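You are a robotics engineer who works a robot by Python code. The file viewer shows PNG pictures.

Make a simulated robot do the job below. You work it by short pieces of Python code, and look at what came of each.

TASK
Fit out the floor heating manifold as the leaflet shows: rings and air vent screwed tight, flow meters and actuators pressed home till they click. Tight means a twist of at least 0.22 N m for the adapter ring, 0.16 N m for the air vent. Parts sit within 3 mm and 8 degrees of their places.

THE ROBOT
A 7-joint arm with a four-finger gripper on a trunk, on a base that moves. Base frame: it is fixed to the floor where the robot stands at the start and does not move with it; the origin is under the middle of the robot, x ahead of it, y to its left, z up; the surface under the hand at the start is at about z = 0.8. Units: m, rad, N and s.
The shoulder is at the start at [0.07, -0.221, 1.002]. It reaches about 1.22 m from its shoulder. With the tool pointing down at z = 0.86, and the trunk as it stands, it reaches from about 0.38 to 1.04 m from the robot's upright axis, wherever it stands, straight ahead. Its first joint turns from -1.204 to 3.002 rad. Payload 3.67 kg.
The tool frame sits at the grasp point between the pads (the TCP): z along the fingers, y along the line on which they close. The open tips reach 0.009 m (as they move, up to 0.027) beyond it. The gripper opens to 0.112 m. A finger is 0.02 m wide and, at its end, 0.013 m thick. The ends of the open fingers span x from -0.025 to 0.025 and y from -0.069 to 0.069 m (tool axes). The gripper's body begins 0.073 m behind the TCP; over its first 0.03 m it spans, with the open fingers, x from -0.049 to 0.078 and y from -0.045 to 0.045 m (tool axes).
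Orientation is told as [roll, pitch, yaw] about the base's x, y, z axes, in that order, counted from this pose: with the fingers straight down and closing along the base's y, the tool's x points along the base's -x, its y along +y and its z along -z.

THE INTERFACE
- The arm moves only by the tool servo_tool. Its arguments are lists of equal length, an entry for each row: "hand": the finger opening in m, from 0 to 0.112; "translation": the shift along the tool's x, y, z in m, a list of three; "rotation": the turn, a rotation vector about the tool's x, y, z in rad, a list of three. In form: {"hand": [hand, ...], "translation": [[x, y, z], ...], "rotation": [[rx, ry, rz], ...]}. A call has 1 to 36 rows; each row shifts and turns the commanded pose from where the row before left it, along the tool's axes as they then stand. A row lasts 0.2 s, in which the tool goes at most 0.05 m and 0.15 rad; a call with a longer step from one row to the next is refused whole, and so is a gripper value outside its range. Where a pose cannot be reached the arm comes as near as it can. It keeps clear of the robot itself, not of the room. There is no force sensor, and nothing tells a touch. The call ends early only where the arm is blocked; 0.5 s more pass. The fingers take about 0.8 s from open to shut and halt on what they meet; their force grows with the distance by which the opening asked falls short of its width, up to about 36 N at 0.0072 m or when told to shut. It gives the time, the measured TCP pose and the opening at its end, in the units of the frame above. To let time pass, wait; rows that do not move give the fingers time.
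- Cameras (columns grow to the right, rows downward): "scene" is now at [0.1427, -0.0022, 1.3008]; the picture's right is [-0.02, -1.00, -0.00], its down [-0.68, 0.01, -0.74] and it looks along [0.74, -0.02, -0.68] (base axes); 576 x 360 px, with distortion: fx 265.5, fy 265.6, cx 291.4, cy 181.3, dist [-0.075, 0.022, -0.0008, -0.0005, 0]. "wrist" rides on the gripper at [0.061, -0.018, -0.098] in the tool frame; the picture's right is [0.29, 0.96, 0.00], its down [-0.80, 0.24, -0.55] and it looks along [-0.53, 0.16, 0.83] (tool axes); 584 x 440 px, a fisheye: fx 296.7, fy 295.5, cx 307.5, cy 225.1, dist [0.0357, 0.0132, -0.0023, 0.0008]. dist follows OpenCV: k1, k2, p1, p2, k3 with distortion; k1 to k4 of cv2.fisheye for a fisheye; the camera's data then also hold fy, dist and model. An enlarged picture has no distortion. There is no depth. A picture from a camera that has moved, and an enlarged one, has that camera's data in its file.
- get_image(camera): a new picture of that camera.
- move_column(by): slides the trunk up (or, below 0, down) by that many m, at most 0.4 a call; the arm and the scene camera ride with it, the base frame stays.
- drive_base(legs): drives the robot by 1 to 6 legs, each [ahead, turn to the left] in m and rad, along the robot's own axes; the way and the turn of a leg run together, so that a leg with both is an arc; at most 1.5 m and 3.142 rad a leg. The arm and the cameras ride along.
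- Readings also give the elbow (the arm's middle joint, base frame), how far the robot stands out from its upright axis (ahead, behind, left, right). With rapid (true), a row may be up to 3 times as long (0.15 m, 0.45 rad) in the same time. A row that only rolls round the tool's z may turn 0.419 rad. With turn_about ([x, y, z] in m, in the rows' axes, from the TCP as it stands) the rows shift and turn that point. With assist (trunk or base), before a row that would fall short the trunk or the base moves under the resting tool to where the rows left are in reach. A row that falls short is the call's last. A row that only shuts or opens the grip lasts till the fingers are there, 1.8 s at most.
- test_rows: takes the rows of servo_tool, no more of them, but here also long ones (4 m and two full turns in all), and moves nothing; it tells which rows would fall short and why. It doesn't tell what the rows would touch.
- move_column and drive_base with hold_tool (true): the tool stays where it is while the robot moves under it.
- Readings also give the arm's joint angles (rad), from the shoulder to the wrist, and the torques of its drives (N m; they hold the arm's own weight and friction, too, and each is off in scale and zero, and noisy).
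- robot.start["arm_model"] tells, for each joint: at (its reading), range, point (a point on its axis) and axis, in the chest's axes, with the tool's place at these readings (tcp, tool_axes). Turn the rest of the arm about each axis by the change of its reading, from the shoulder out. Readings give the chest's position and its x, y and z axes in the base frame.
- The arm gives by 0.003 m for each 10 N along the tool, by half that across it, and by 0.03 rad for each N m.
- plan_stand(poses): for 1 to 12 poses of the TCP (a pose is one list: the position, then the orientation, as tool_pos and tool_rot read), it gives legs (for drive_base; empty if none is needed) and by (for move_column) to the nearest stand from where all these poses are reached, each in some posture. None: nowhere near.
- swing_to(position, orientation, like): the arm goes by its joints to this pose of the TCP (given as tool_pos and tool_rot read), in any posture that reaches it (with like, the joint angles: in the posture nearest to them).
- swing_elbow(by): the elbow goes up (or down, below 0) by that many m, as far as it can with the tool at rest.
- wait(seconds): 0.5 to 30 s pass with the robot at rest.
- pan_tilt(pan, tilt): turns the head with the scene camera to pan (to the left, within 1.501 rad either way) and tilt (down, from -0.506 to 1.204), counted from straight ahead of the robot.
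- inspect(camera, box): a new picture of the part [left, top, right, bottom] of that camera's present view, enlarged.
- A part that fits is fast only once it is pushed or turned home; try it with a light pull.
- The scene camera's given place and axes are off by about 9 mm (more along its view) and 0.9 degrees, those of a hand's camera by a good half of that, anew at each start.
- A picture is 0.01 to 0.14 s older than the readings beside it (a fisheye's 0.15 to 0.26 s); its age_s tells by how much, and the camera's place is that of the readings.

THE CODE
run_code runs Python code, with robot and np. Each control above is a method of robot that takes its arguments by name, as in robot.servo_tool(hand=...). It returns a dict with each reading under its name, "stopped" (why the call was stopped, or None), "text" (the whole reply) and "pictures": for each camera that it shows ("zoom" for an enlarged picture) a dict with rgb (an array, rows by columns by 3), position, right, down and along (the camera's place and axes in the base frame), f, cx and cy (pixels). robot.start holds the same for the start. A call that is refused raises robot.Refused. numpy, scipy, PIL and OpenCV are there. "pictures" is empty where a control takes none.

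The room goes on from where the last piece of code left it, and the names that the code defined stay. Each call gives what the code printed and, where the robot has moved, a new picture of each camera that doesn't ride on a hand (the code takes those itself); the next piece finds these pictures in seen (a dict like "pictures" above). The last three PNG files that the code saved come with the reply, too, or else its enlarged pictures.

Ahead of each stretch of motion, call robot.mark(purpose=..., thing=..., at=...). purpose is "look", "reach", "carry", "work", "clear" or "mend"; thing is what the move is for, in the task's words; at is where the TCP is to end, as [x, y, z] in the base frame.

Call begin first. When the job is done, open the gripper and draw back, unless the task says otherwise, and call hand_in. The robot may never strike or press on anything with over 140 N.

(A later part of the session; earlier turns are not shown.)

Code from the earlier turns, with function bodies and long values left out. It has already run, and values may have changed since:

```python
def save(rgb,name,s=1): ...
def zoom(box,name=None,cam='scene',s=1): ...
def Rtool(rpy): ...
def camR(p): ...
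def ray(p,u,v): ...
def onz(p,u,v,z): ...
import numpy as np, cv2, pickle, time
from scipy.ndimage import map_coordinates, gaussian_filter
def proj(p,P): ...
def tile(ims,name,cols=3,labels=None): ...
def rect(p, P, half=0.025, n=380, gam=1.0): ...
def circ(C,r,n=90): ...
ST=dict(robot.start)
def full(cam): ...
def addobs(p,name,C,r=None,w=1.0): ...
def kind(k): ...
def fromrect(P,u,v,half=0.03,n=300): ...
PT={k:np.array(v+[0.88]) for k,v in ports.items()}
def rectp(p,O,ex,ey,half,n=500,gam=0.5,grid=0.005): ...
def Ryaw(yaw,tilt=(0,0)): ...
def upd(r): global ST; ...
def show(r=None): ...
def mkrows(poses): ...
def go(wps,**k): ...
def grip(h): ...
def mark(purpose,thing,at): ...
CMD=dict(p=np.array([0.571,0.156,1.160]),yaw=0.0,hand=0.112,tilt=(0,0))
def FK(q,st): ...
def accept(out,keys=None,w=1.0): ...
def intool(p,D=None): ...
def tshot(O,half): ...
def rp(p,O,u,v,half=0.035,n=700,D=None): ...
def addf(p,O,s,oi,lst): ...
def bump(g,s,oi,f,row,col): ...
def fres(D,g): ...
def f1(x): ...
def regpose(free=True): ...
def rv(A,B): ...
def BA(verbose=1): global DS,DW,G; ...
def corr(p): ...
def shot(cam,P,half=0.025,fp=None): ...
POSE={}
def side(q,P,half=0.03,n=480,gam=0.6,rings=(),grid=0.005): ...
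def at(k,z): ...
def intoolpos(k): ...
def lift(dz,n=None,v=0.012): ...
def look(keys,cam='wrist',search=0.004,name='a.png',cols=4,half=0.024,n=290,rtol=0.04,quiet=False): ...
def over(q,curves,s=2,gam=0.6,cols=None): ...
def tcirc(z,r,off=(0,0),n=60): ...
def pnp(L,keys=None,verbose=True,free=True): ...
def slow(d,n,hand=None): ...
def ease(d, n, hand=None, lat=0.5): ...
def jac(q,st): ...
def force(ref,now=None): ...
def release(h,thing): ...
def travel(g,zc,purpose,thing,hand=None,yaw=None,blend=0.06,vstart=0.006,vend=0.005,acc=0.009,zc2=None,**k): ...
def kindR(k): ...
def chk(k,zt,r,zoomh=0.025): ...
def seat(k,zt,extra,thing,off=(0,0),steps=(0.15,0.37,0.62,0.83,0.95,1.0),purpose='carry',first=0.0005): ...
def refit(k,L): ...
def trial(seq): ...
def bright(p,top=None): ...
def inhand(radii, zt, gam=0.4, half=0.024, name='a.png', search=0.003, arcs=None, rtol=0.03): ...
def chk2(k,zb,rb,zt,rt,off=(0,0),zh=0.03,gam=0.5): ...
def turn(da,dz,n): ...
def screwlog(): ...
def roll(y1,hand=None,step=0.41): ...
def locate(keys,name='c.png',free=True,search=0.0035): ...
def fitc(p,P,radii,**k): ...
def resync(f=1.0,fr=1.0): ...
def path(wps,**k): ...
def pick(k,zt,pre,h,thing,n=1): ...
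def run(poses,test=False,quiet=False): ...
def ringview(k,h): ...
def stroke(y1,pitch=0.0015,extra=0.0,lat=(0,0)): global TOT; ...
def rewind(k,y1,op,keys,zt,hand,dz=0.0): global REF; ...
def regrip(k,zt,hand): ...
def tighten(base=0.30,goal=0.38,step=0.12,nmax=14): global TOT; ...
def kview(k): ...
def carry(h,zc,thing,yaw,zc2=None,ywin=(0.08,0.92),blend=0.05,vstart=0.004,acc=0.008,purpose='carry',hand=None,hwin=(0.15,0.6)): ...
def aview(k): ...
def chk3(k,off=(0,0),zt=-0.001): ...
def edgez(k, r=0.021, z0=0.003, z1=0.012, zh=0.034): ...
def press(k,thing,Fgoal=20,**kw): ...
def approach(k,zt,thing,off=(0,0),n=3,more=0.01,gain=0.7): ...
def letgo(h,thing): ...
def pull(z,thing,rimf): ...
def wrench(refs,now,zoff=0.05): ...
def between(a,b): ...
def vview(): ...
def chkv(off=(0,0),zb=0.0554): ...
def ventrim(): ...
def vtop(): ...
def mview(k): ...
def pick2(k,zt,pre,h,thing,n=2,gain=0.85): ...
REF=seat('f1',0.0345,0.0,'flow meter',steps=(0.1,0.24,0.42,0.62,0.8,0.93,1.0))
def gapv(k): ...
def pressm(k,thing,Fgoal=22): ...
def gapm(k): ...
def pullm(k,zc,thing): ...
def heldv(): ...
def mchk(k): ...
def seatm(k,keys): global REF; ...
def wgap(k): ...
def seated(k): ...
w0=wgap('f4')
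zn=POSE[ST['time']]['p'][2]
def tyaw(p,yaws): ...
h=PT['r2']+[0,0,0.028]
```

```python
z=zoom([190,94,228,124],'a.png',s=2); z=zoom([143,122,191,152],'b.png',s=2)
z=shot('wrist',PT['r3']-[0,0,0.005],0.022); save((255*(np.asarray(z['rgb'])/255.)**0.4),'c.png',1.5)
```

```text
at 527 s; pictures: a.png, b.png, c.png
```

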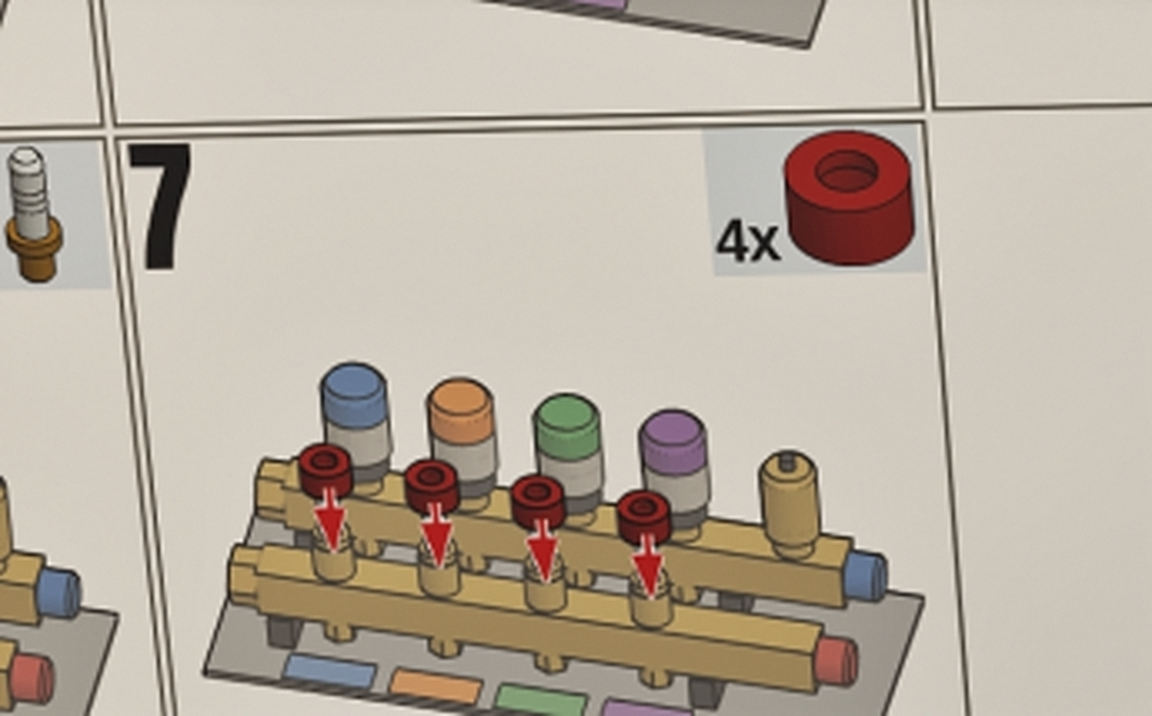

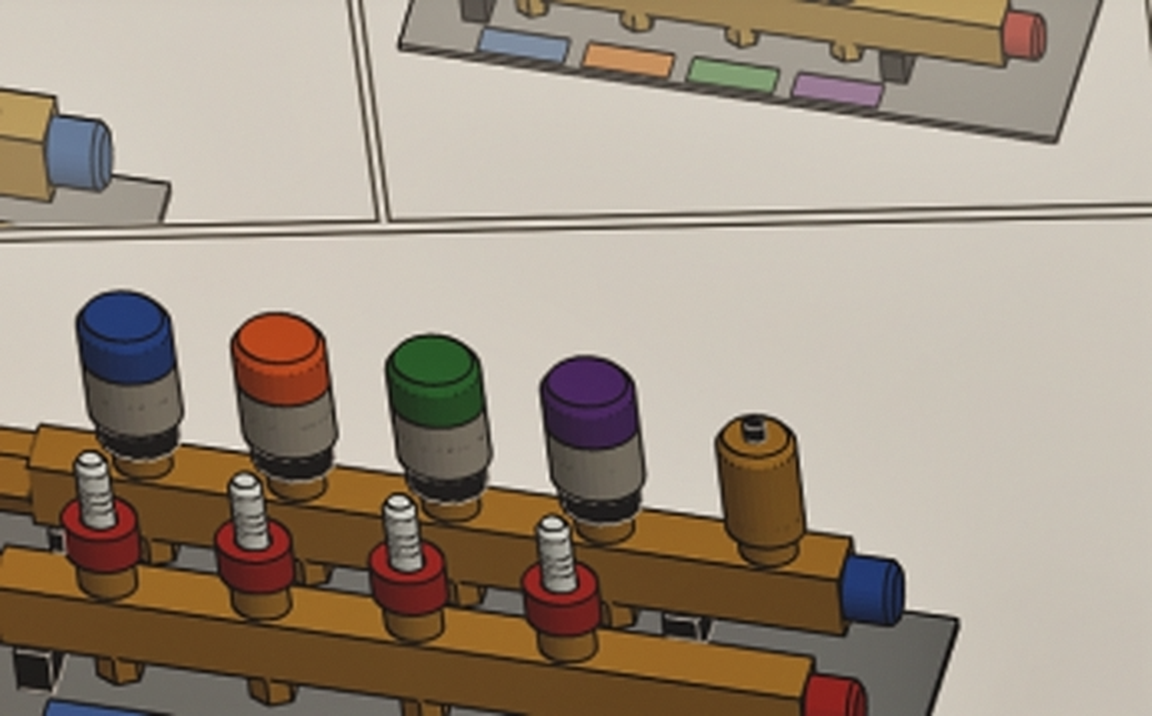

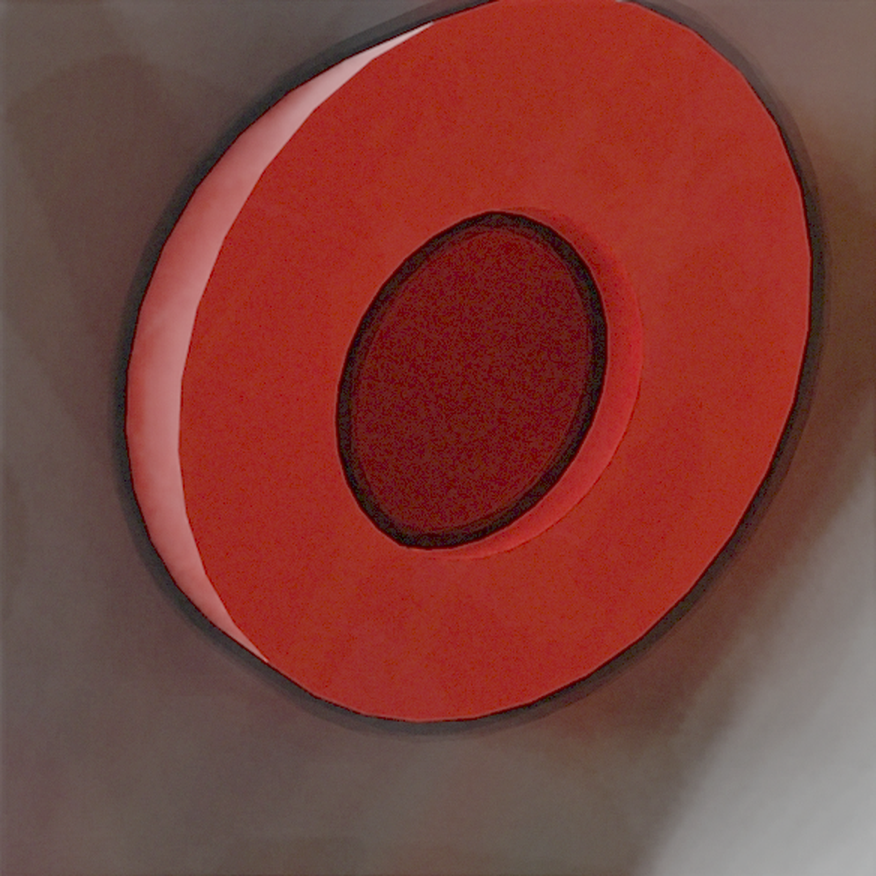

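```python
resync(0.5,0.7)
pick2('r2',0.0125,0.040,0.029,'red ring',n=3,gain=0.9)
upd(robot.wait(seconds=0.5)); P=regpose(True); P['p']=(P['rp']+P['kp'])/2
print(intoolpos('r2'))
C,C2,vis=inhand([0.017,0.0082],0.0125,gam=0.6)
```

```text
pick corr [ -0.4   2.4 -14.6]
t 528.5 pos [0.6836, -0.0574, 0.8428] err [ 1.2 -1.5 -0.3] rot [-0.002, 0.001, 1.694] grip 0.032 stop None
   q [1.981, 0.592, 1.178, 1.913, -1.297, -1.321, -0.475] tau [59.45, -3.75, 18.3, -6.23, -0.1, -0.02, 0.27] chest z 1.0077
[-0.0004 -0.      0.0129]
in hand at [ 0.15 -0.03 12.5 ] r [16.98  8.28] by size [ 0.37 -0.1  12.09]
at 529 s; pictures: scene, a.png
```

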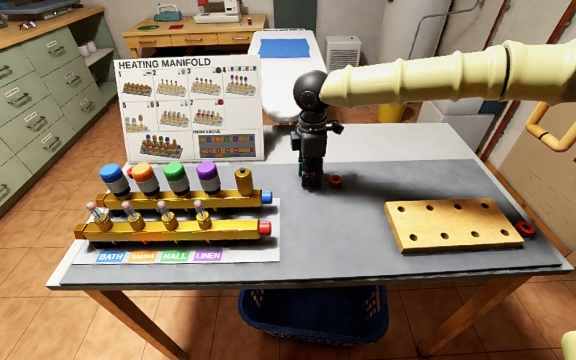

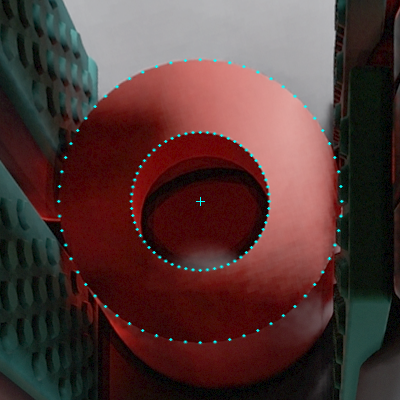

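```python
ZR=0.0125
h=np.array([PT['f4'][0],PT['f4'][1],0.979])
carry(h,1.01,'red ring',4.2)
save(full('wrist')['rgb'],'b.png',1.5)
L=locate(['mf3','mf2','ab4','ab3','vt']); print(intoolpos('mf4'))
def rchk(k,zc=0.03):
    z=shot('scene',PT[k]+[0,0,zc],0.04)
    a=over(corr(z),[circ(PT[k]+[0,0,0.006],0.012,50),tcirc(ZR+0.018,0.017),circ(PT[k]+[0,0,0.042],0.0075,40),tcirc(ZR,0.017)],1.3,0.6)
    z=tshot([0,0,0.02],0.028)
    b=over(corr(z),[circ(PT[k]+[0,0,0.006],0.012,50),tcirc(ZR,0.0082),circ(PT[k]+[0,0,0.042],0.0075,40),tcirc(ZR,0.017)],0.8,0.5)
    tile([a,b],'a.png',2)
rchk('f4',0.04)
```

```text
24 every row is in reach
t 534.3 pos [0.4959, 0.1725, 0.976] err [ 1.7 -0.1 -3. ] rot [0.006, 0.002, -2.086] grip 0.032 stop None
   q [1.934, 0.232, 1.627, 1.981, -1.197, -1.557, -2.44] tau [55.99, 3.85, 18.24, -7.56, -0.13, 0.01, 0.25] chest z 1.0076
true-cmd [ 1.3  0.9 -1.9] read [ 0.7 -0.5 -2.6] cam [ 0.6 -0.2 -1.3] rot [ 1.3 -7.1 -2.1] res {'ab4': 0.06, 'vt': 0.08}
[-0.0018 -0.0011  0.0769]
at 535 s; pictures: scene, b.png, c.png, a.png
```

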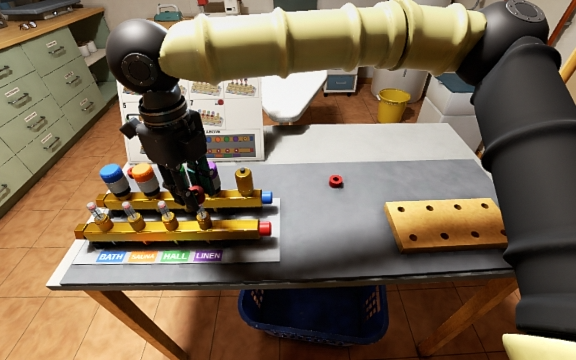

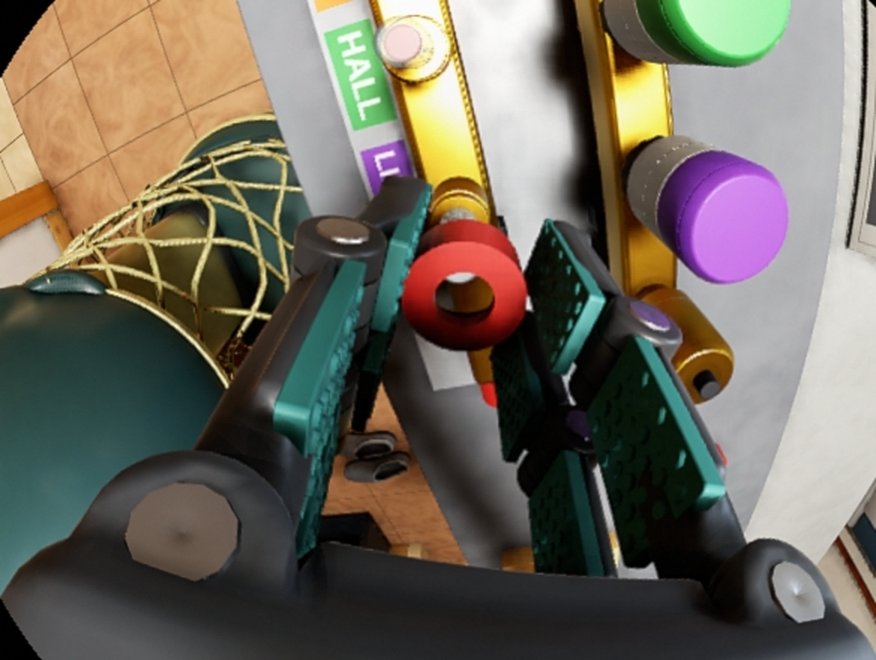

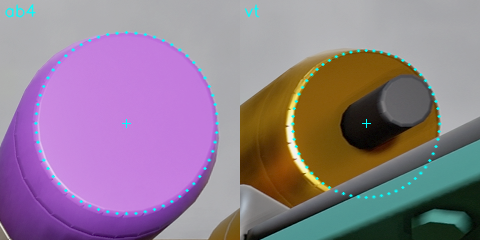

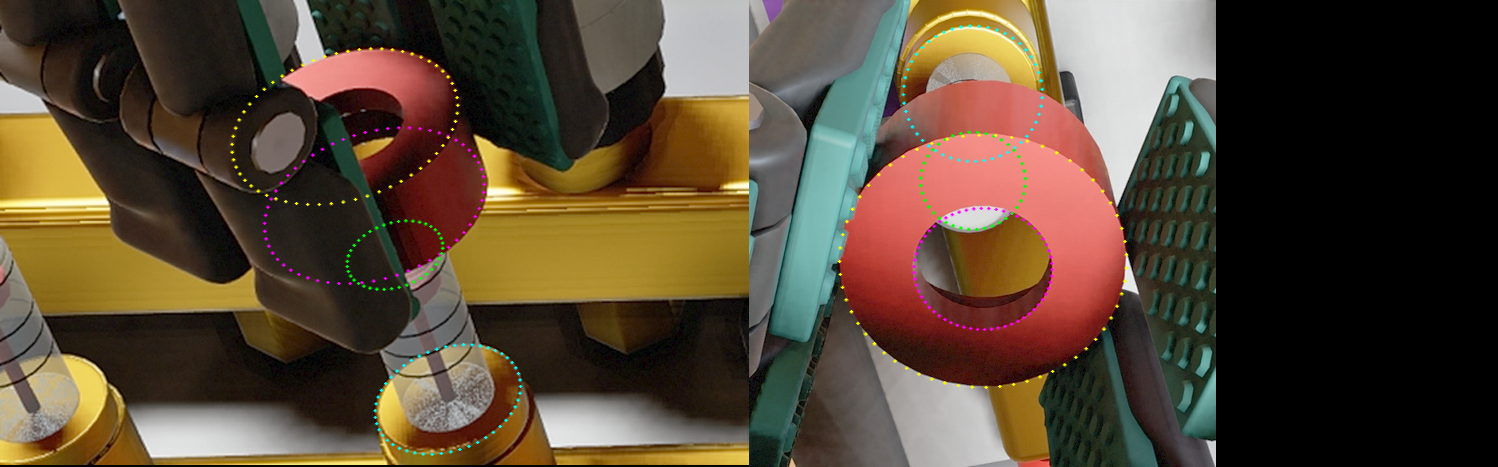

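```python
OFF=(0.00015,0.0)
approach('mf4',0.0595,'red ring',off=OFF,n=4,gain=0.75,more=0.04)
L=locate(['mf3','ab4','ab3','vt']); print(intoolpos('mf4')); rchk('f4',0.035)
```

```text
t 535.9 pos [0.4927, 0.1694, 0.9602] err [-0.8 -2.8 -0.5] rot [-0.004, -0.003, -2.076] grip 0.032 stop None
   q [1.922, 0.237, 1.609, 2.0, -1.206, -1.538, -2.442] tau [55.67, 3.67, 17.93, -6.99, 0.07, -0.06, 0.27] chest z 1.0075
true-cmd [-0.8 -1.9  0.6] read [-0.9 -2.6 -0.3] cam [-2.5 -3.2  1.1] rot [-0.6  3.   7.7] res {'ab4': 0.09, 'vt': 0.08}
[0.0029 0.0004 0.0611]
at 536 s; pictures: scene, c.png, a.png
```

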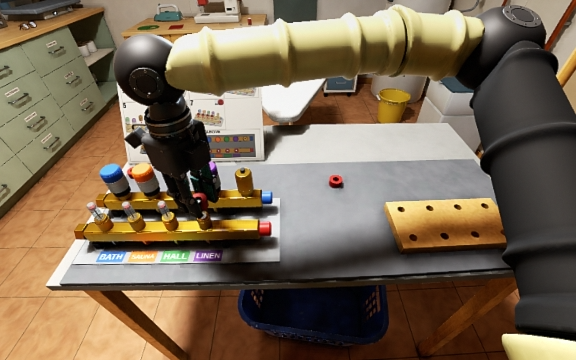

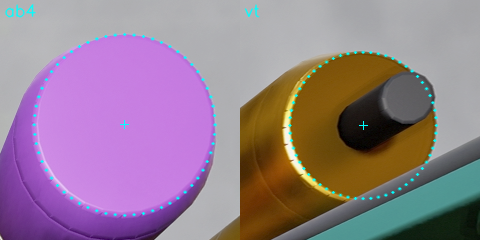

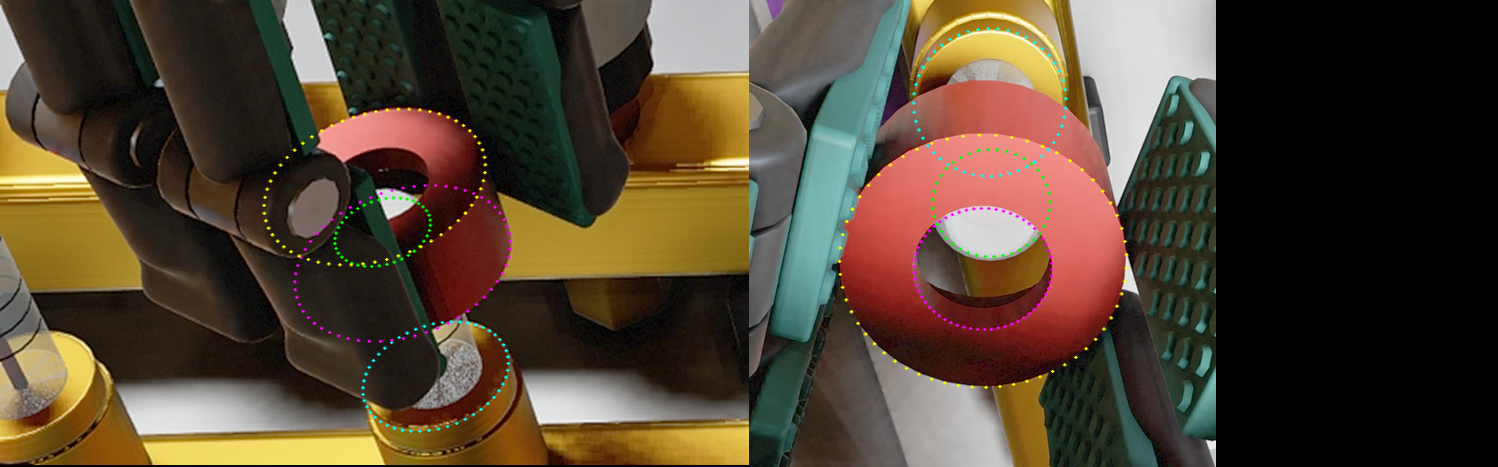

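```python
approach('mf4',0.0565,'red ring',off=OFF,n=2,gain=0.85,more=0.037)
L=locate(['mf3','ab4','ab3','vt']); print(intoolpos('mf4')); rchk('f4',0.035)
```

```text
t 537.3 pos [0.4958, 0.172, 0.958] err [ 1.3 -1.1  1.6] rot [-0.004, -0.003, -2.076] grip 0.032 stop None
   q [1.916, 0.23, 1.611, 1.993, -1.211, -1.539, -2.442] tau [56.26, 3.36, 18.11, -6.98, -0.1, -0.01, 0.34] chest z 1.0054
true-cmd [-0.4  0.4  0.8] read [-0.1  0.7 -0.1] cam [-1.4 -0.2  1.3] rot [-0.7  2.5  1.4] res {'ab4': 0.04, 'vt': 0.05}
[-0.0006  0.0006  0.057 ]
at 538 s; pictures: scene, c.png, a.png
```

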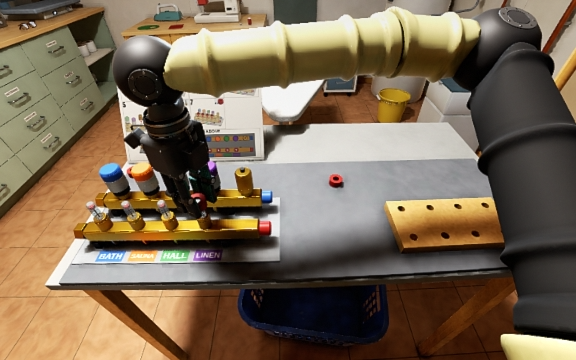

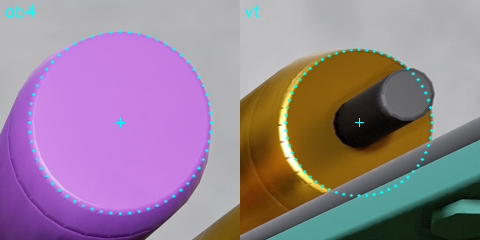

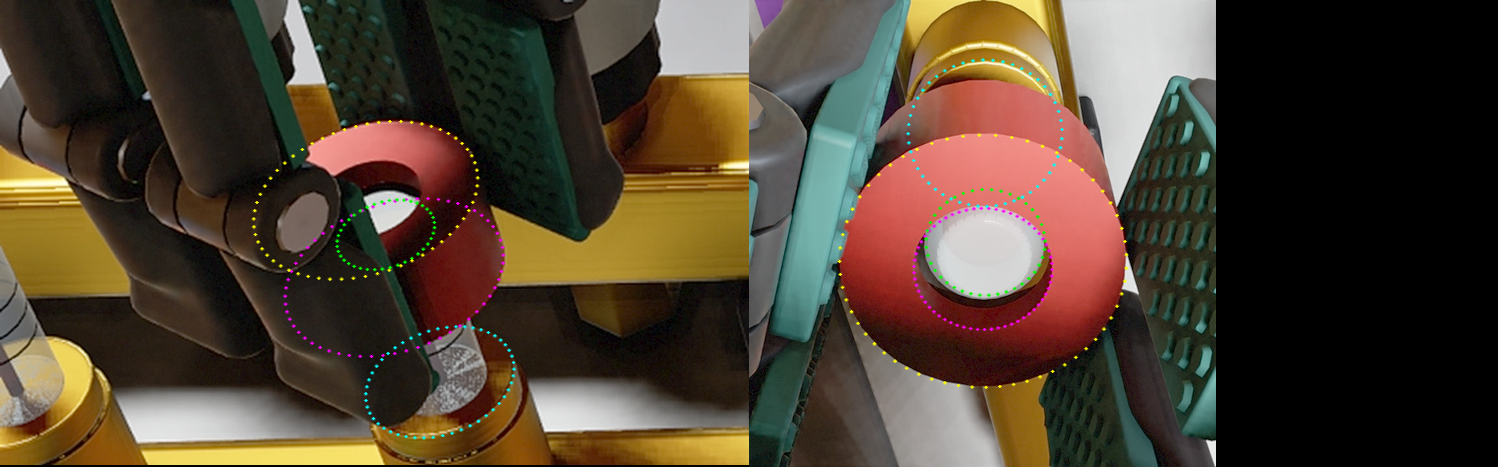

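```python
REF=seat('mf4',0.022,0.001,'red ring',off=OFF,steps=(0.05,0.14,0.28,0.46,0.64,0.79,0.9,0.97,1.0))
L=locate(['mf3','ab4','ab3','vt']); print(intoolpos('mf4'),force(REF)); rchk('f4',0.015)
```

```text
seat corr [  0.1  -1.  -35. ]
t 540.1 pos [0.4938, 0.1714, 0.9189] err [-0.8 -0.7 -1.5] rot [-0.004, -0.003, -2.076] grip 0.032 stop None
   q [1.885, 0.23, 1.567, 2.021, -1.262, -1.499, -2.428] tau [56.72, 2.41, 18.23, -6.1, -0.05, -0.02, 0.31] chest z 1.0051
force [ 0.6 -0.3  0.2]
true-cmd [-0.7 -0.1 -0.8] read [-0.9 -0.7 -1.4] cam [-2.2  0.2 -1.2] rot [-1.1  2.7  2.3] res {'vt': 0.04}
[ 0.0007 -0.      0.0194] [ 1.   0.  -0.3]
at 541 s; pictures: scene, c.png, a.png
```

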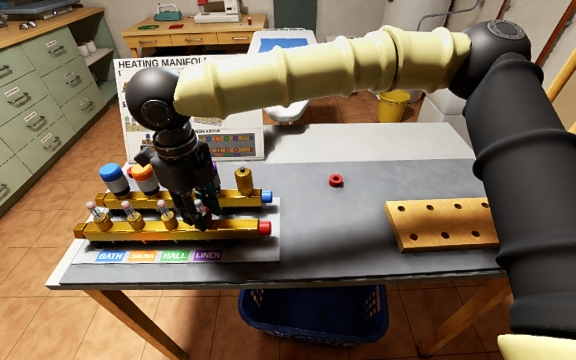

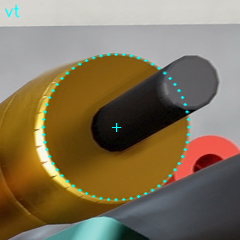

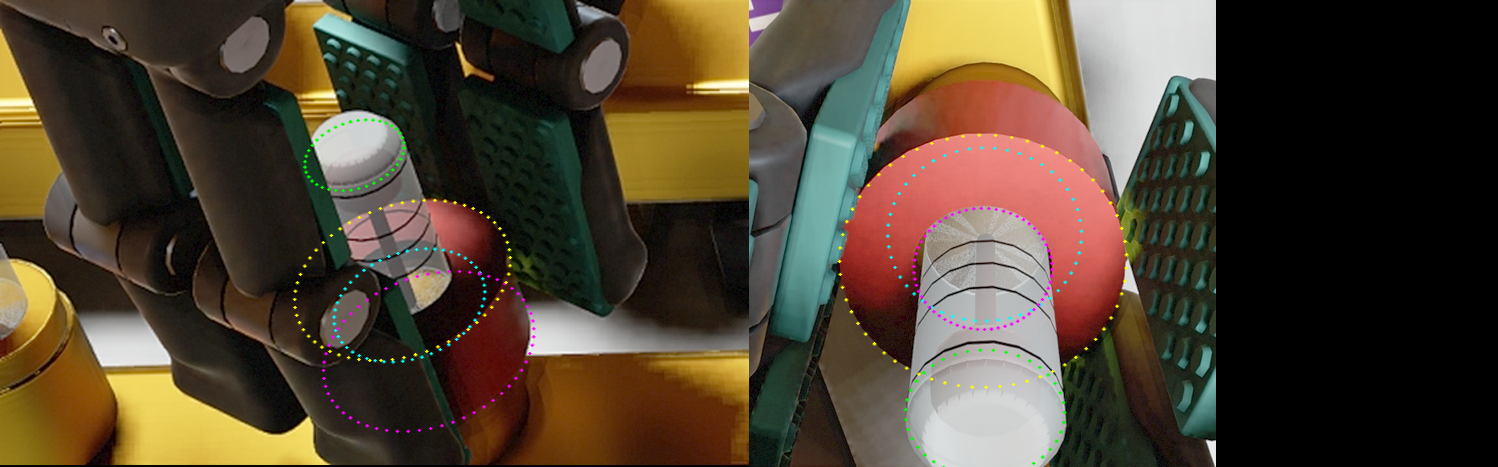

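```python
mark('work','red ring',CMD['p']-[0,0,0.005])
run(slow([0,0,-0.005],3)); print(force(REF))
L=locate(['vt','ab4','mf3']); print(intoolpos('mf4'),force(REF)); rchk('f4',0.015)
```

```text
t 541.4 pos [0.4939, 0.1716, 0.9185] err [-0.7 -0.5  3.1] rot [-0.004, -0.001, -2.078] grip 0.032 stop None
   q [1.885, 0.23, 1.564, 2.021, -1.264, -1.496, -2.428] tau [51.11, 1.57, 12.22, -5.14, -0.4, -0.12, 0.28] chest z 1.0053
[-1.1 -0.2 13.1]
true-cmd [-0.2  0.1  3.6] read [-0.7 -0.5  3.1] cam [-2.   0.5  3.4] rot [2.4 2.  0. ] res {'vt': 0.06}
[ 0.0002 -0.0003  0.0188] [ 0.2 -0.  11.8]
at 542 s; pictures: scene, c.png, a.png
```

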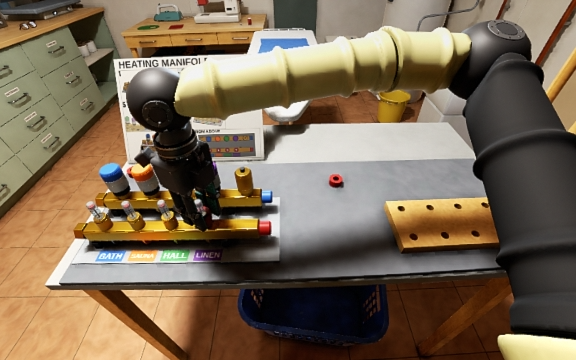

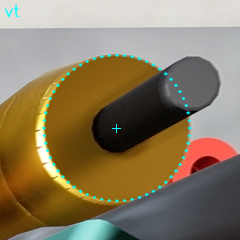

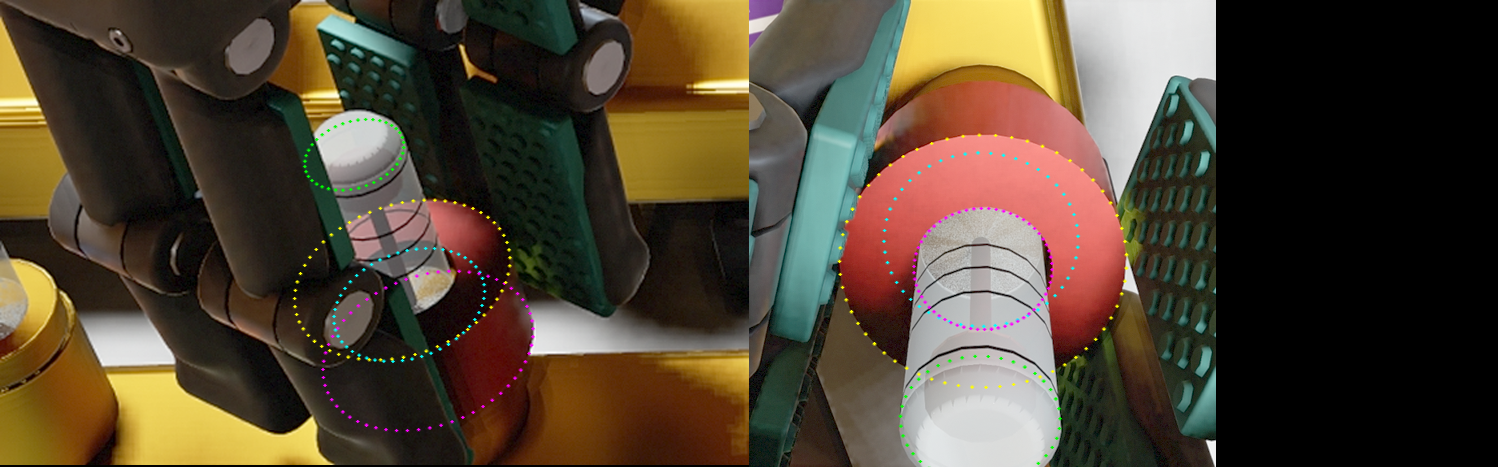

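```python
z=tshot([0,0,0.015],0.013)
a=over(corr(z),[tcirc(ZR,0.0082,OFF,n=50),tcirc(ZR+0.006,0.0082,OFF,n=50),circ(PT['mf4'],0.0075,50)],1.3,0.5)
z=shot('scene',PT['r3']-[0,0,0.005],0.02)
b=over(corr(z),[circ(PT['r3'],0.0082,30),circ(PT['r3']-[0,0,0.006],0.0082,30),circ(PT['r3'],0.017,40),circ(PT['r3']-[0,0,0.018],0.017,40)],2,0.4)
save(a,'a.png'); save(b,'b.png')
```

```text
at 542 s; pictures: a.png, b.png
```

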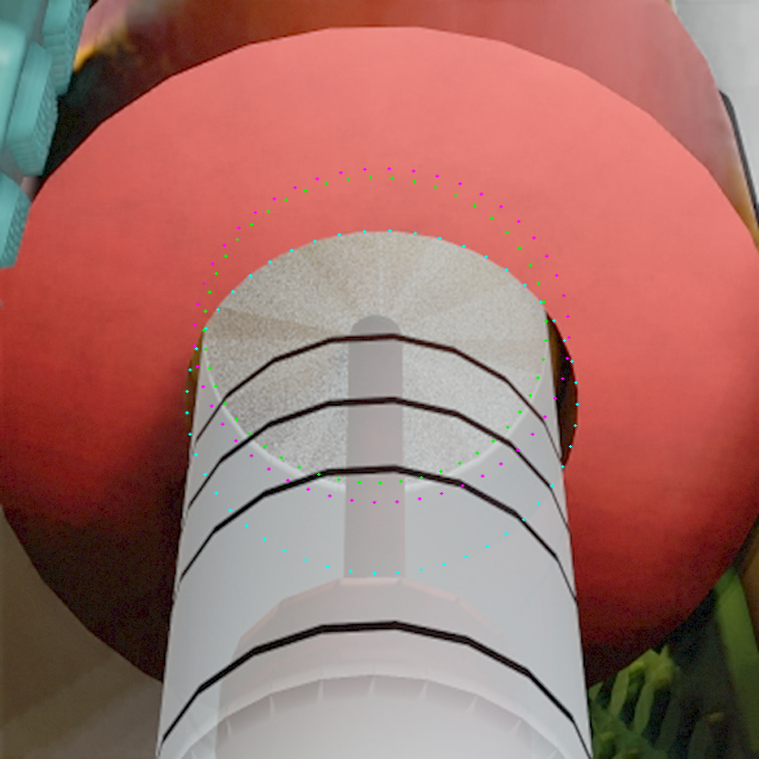

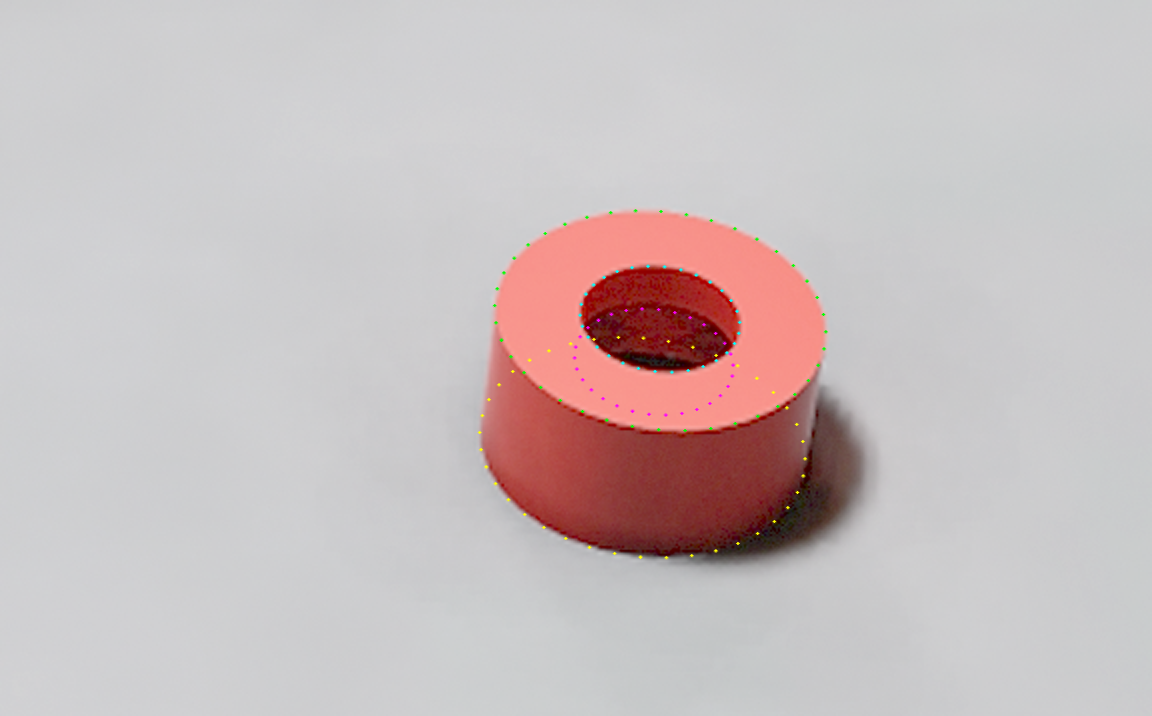

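```python
def tubev():
    z=tshot([0,0,0.010],0.016); return over(corr(z),[tcirc(ZR,0.0082,OFF,n=50)],1.0,0.5)
t0=tubev(); TOT=0
mark('work','red ring',CMD['p']+[0,0,0.001])
stroke(CMD['yaw']-np.pi,pitch=0.0015,extra=-0.0015)
upd(robot.wait(seconds=0.5)); P=regpose(True); P['p']=(P['rp']+P['kp'])/2
print(ST['joint torques'],ST['tool_pos'],intoolpos('mf4')); tile([t0,tubev()],'a.png',2)
```

```text
total 180 cmdz 0.9161 F [-3.4  0.6  3.9] [0.4942, 0.1718, 0.9162] yawerr 0.0 t7 0.36 q7 0.539 0.0307
[50.65, 7.54, 14.69, -10.44, 0.1, -0.06, 0.27] [0.494, 0.1722, 0.9157] [-0.0001 -0.0006  0.0158]
at 545 s; pictures: scene, a.png
```

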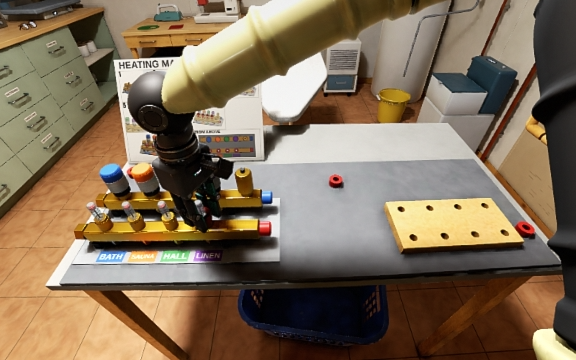

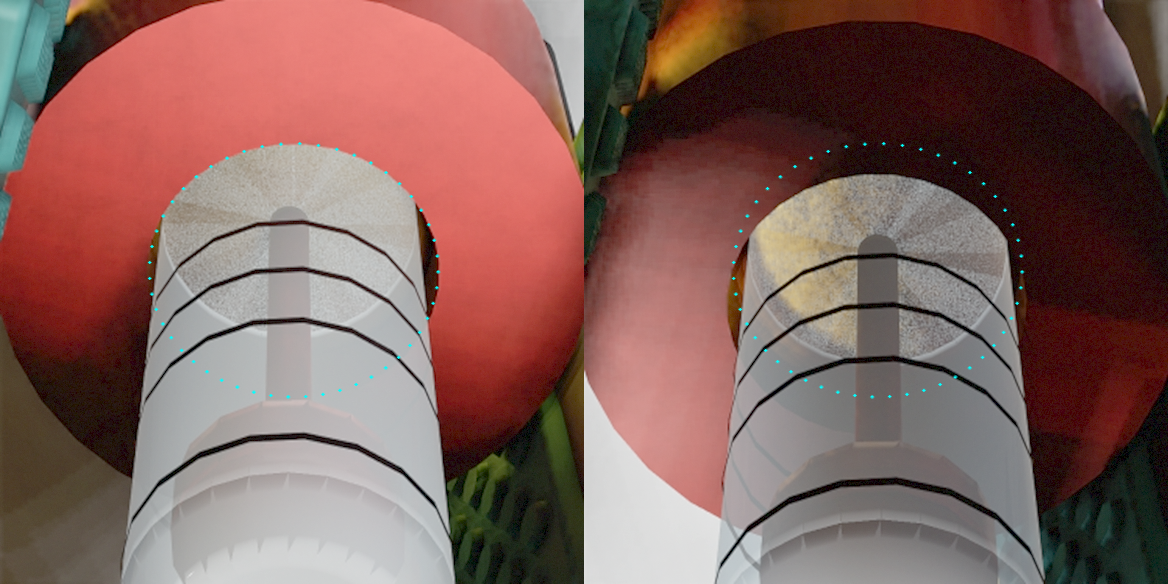

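```python
def polyphase(zt,name=None):
    # radius of the ring's outer top edge against the angle, in tool axes
    z=tshot([0,0,zt],0.02); q=intool(z); g=np.asarray(z['rgb'],float)
    return z,q
zA,qA=polyphase(0.009)
mark('work','red ring',CMD['p'])
run([(CMD['p'].copy(),CMD['yaw'],0.026)],quiet=True); print(ST['grip_width'],ST['joint torques'][6])
for i in range(3):
    turn(0.105,-0.0004,1); print(ST['joint torques'][6],ST['tool_rot'][2]-CMD['yaw'],ST['tool_pos'],ST['grip_width'],force(REF))
upd(robot.wait(seconds=0.5)); P=regpose(True); P['p']=(P['rp']+P['kp'])/2
zB,qB=polyphase(0.009)
tile([(255*(np.asarray(z['rgb'])/255.)**0.4).astype(np.uint8) for z in(zA,zB)],'a.png',2)
```

```text
0.0307 0.25
0.32 -0.003904180131615975 [0.4943, 0.1718, 0.9164] 0.0307 [-3.4  0.3  3.8]
0.28 -0.0019041801316159734 [0.4946, 0.1722, 0.9152] 0.0307 [-3.4  0.7  3.4]
0.29 -0.003904180131615975 [0.4946, 0.1725, 0.9151] 0.0307 [-3.   0.3  7.8]
at 547 s; pictures: scene, a.png
```

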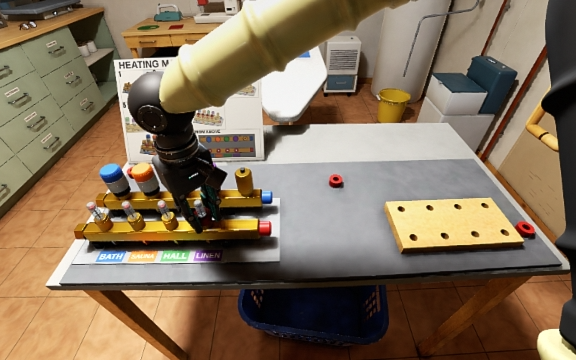

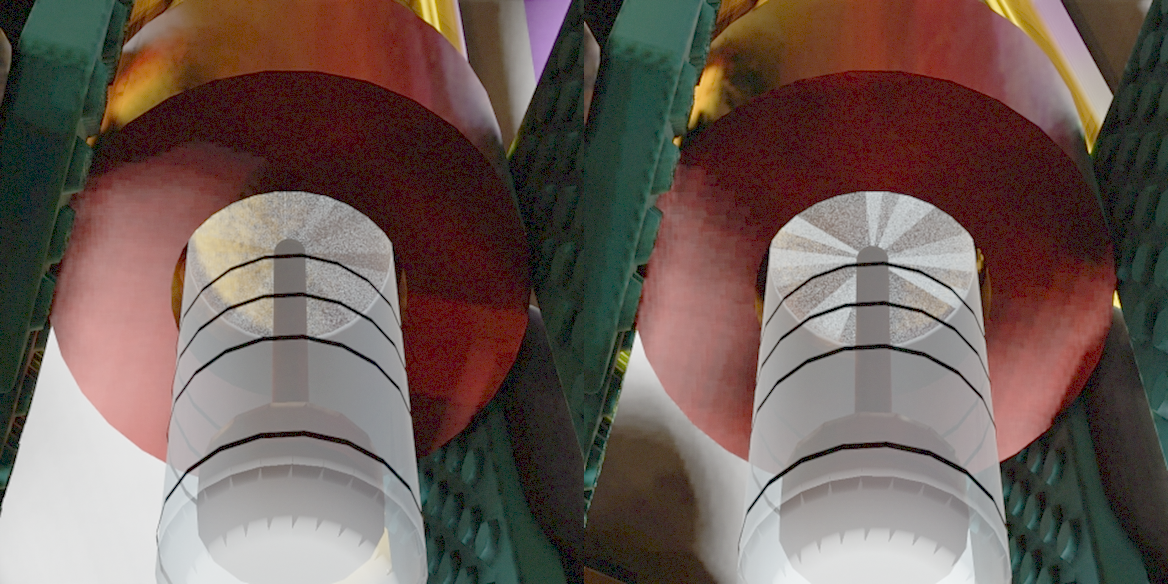

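```python
def tubev():
    z=tshot([0,0,0.004],0.02); return over(corr(z),[tcirc(0.009,0.0082,OFF,n=50)],1.0,0.45)
t0=tubev(); z0=CMD['p'][2]
pullm('f4',z0+0.0035,'red ring')
upd(robot.wait(seconds=0.5)); P=regpose(True); P['p']=(P['rp']+P['kp'])/2
print(force(REF),ST['tool_pos'],intoolpos('mf4')); tile([t0,tubev()],'a.png',2)
```

```text
pull [-4.1  0.   5.1] [0.4936, 0.1721, 0.9188]
[-3.8  0.1  3.7] [0.4936, 0.1724, 0.9184] [-0.0008  0.0004  0.0177]
at 549 s; pictures: scene, a.png
```

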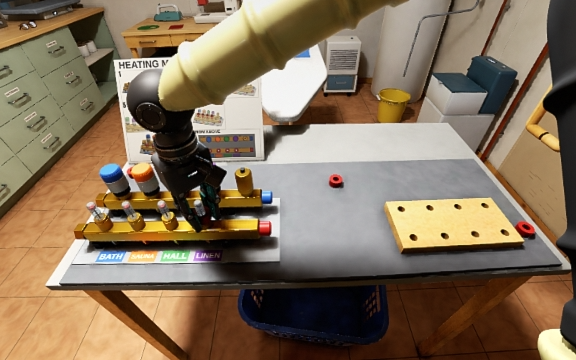

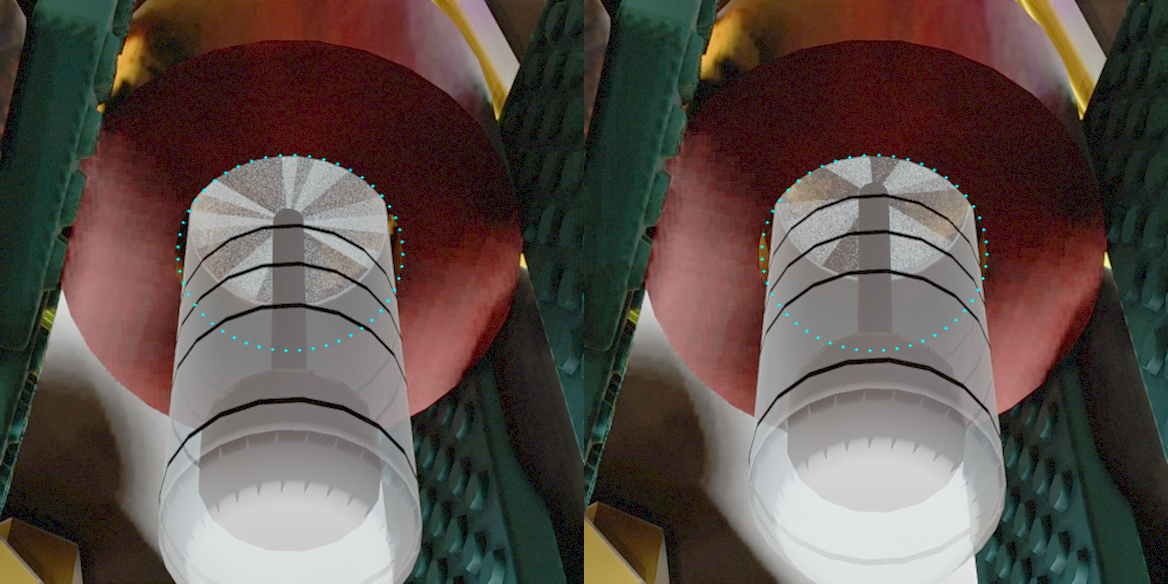

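```python
def lines(name=None):
    # near edges of the graduation lines and of the ring's bore, as angles in the wrist camera
    z=tshot([0,0,0.004],0.02); g=np.asarray(z['rgb'],float).mean(2); c=g[:,284:294].mean(1); c=gaussian_filter(c,0.8)
    from scipy.signal import find_peaks
    pk,_=find_peaks(-c,prominence=25,width=(1,12)); out=[]
    for p in pk:
        a,b,d=c[p-1],c[p],c[p+1]; out.append(round(p+0.5*(a-d)/(a-2*b+d),1))
    dv=np.gradient(c); e=120+dv[120:200].argmax()
    return e,out
print('lifted',lines())
REF=ST
mark('work','red ring',CMD['p']-[0,0,0.0095])
run([(CMD['p']-[0,0,d],CMD['yaw'],0.024) for d in(0.0015,0.003,0.004)],quiet=True); upd(robot.wait(seconds=0.5))
print(CMD['p'][2],force(REF),ST['tool_pos'],ST['grip_width'],lines()); P=regpose(True); P['p']=(P['rp']+P['kp'])/2; t0=tubev()
run(slow([0,0,-0.0055],3),quiet=True); upd(robot.wait(seconds=0.5))
print(CMD['p'][2],force(REF),ST['tool_pos'],ST['grip_width'],lines()); P=regpose(True); P['p']=(P['rp']+P['kp'])/2
tile([t0,tubev()],'a.png',2)
```

```text
lifted (np.int64(156), [np.float64(195.7), np.float64(231.9), np.float64(271.1), np.float64(360.4), np.float64(561.8)])
0.9144401896994737 [-0.4  0.2  1.2] [0.4928, 0.1706, 0.9158] 0.0307 (np.int64(156), [np.float64(226.0), np.float64(264.0), np.float64(305.5), np.float64(400.1)])
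0.9089401896994738 [ 3.4 -0.2 17.4] [0.4926, 0.1706, 0.9157] 0.0307 (np.int64(156), [np.float64(227.8), np.float64(266.0), np.float64(307.5)])
at 552 s; pictures: scene, a.png
```

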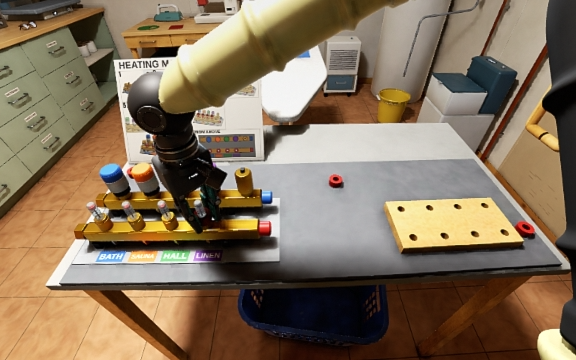

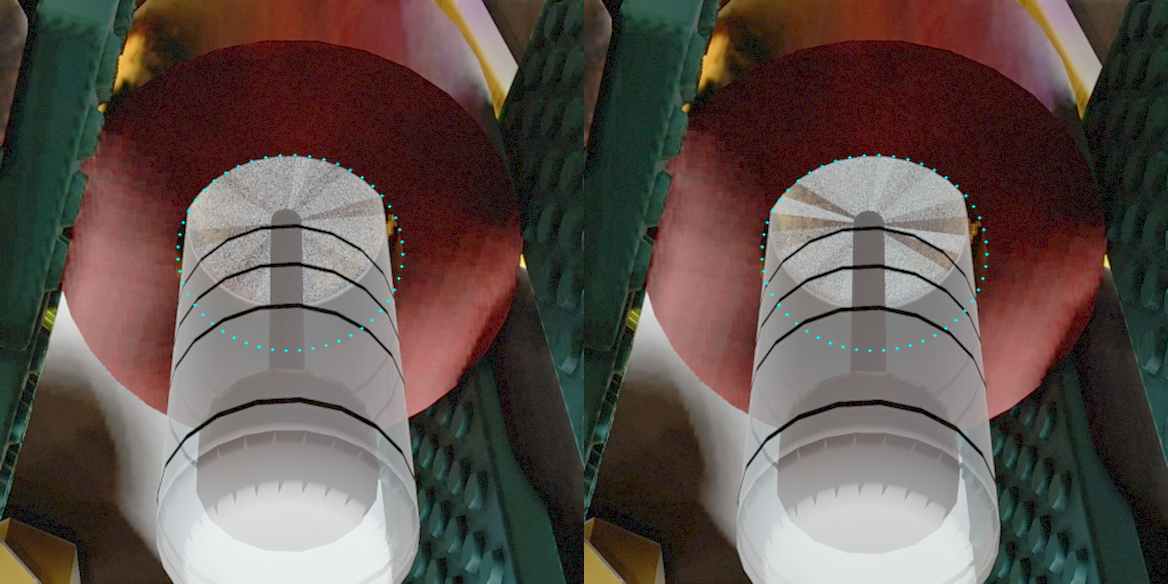

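```python
s=full('scene'); save(s['rgb'],'b.png',2)
z=zoom([140,122,188,152],None); im=np.asarray(z['rgb']); print(im.shape); save(im,'a.png',2)
```

```text
(358, 576, 3)
at 552 s; pictures: b.png, a.png
```

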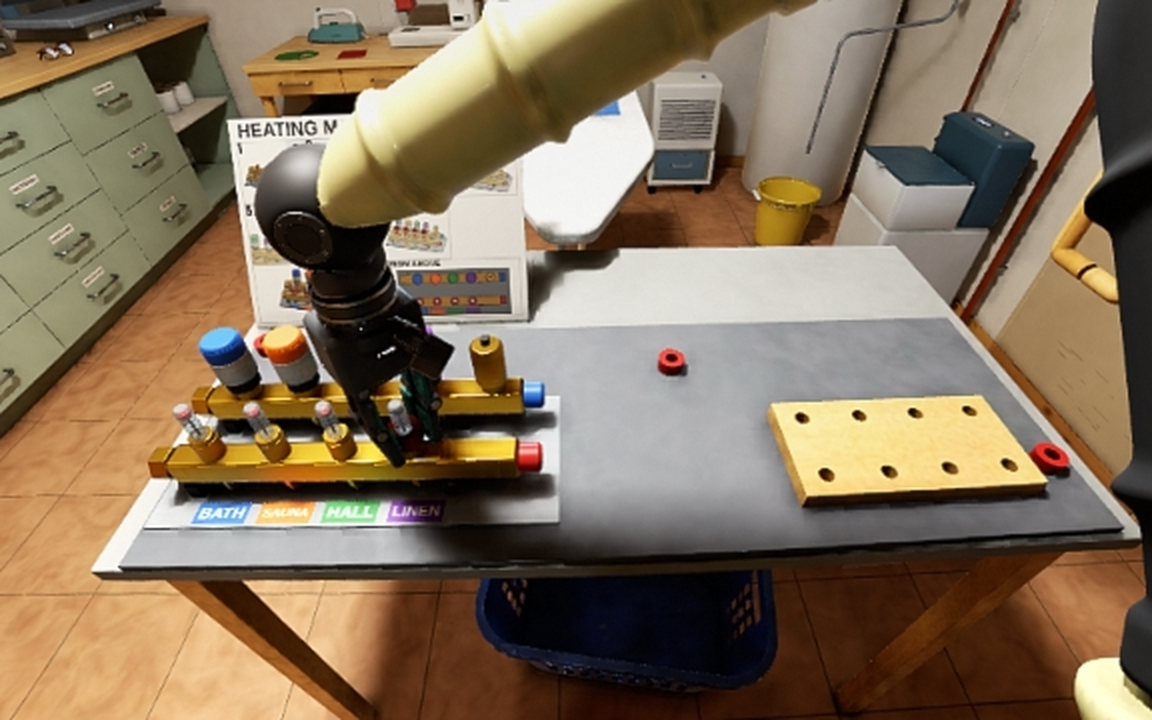

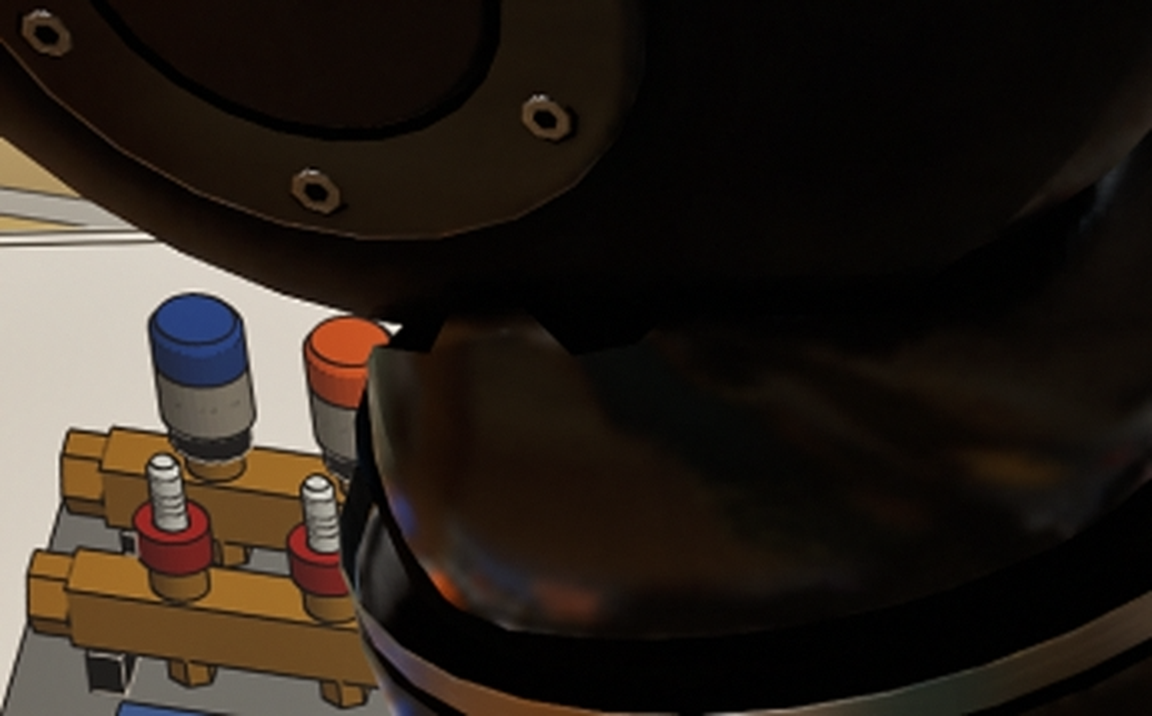

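```python
acc=np.mean([np.asarray(robot.inspect(camera='scene',box=[140,122,188,152])['pictures']['zoom']['rgb'],float) for i in range(3)],0)
c=acc[220:310,55:125]; big=cv2.resize(c,None,fx=10,fy=10,interpolation=cv2.INTER_CUBIC).clip(0,255)
big=(255*(big/255)**0.7).astype(np.uint8).copy()
for y in range(0,900,50): cv2.line(big,(0,y),(15,y),(0,0,255),1); cv2.putText(big,str(y),(18,y+4),0,0.4,(0,0,255))
save(big,'a.png')
```

```text
at 552 s; pictures: a.png
```

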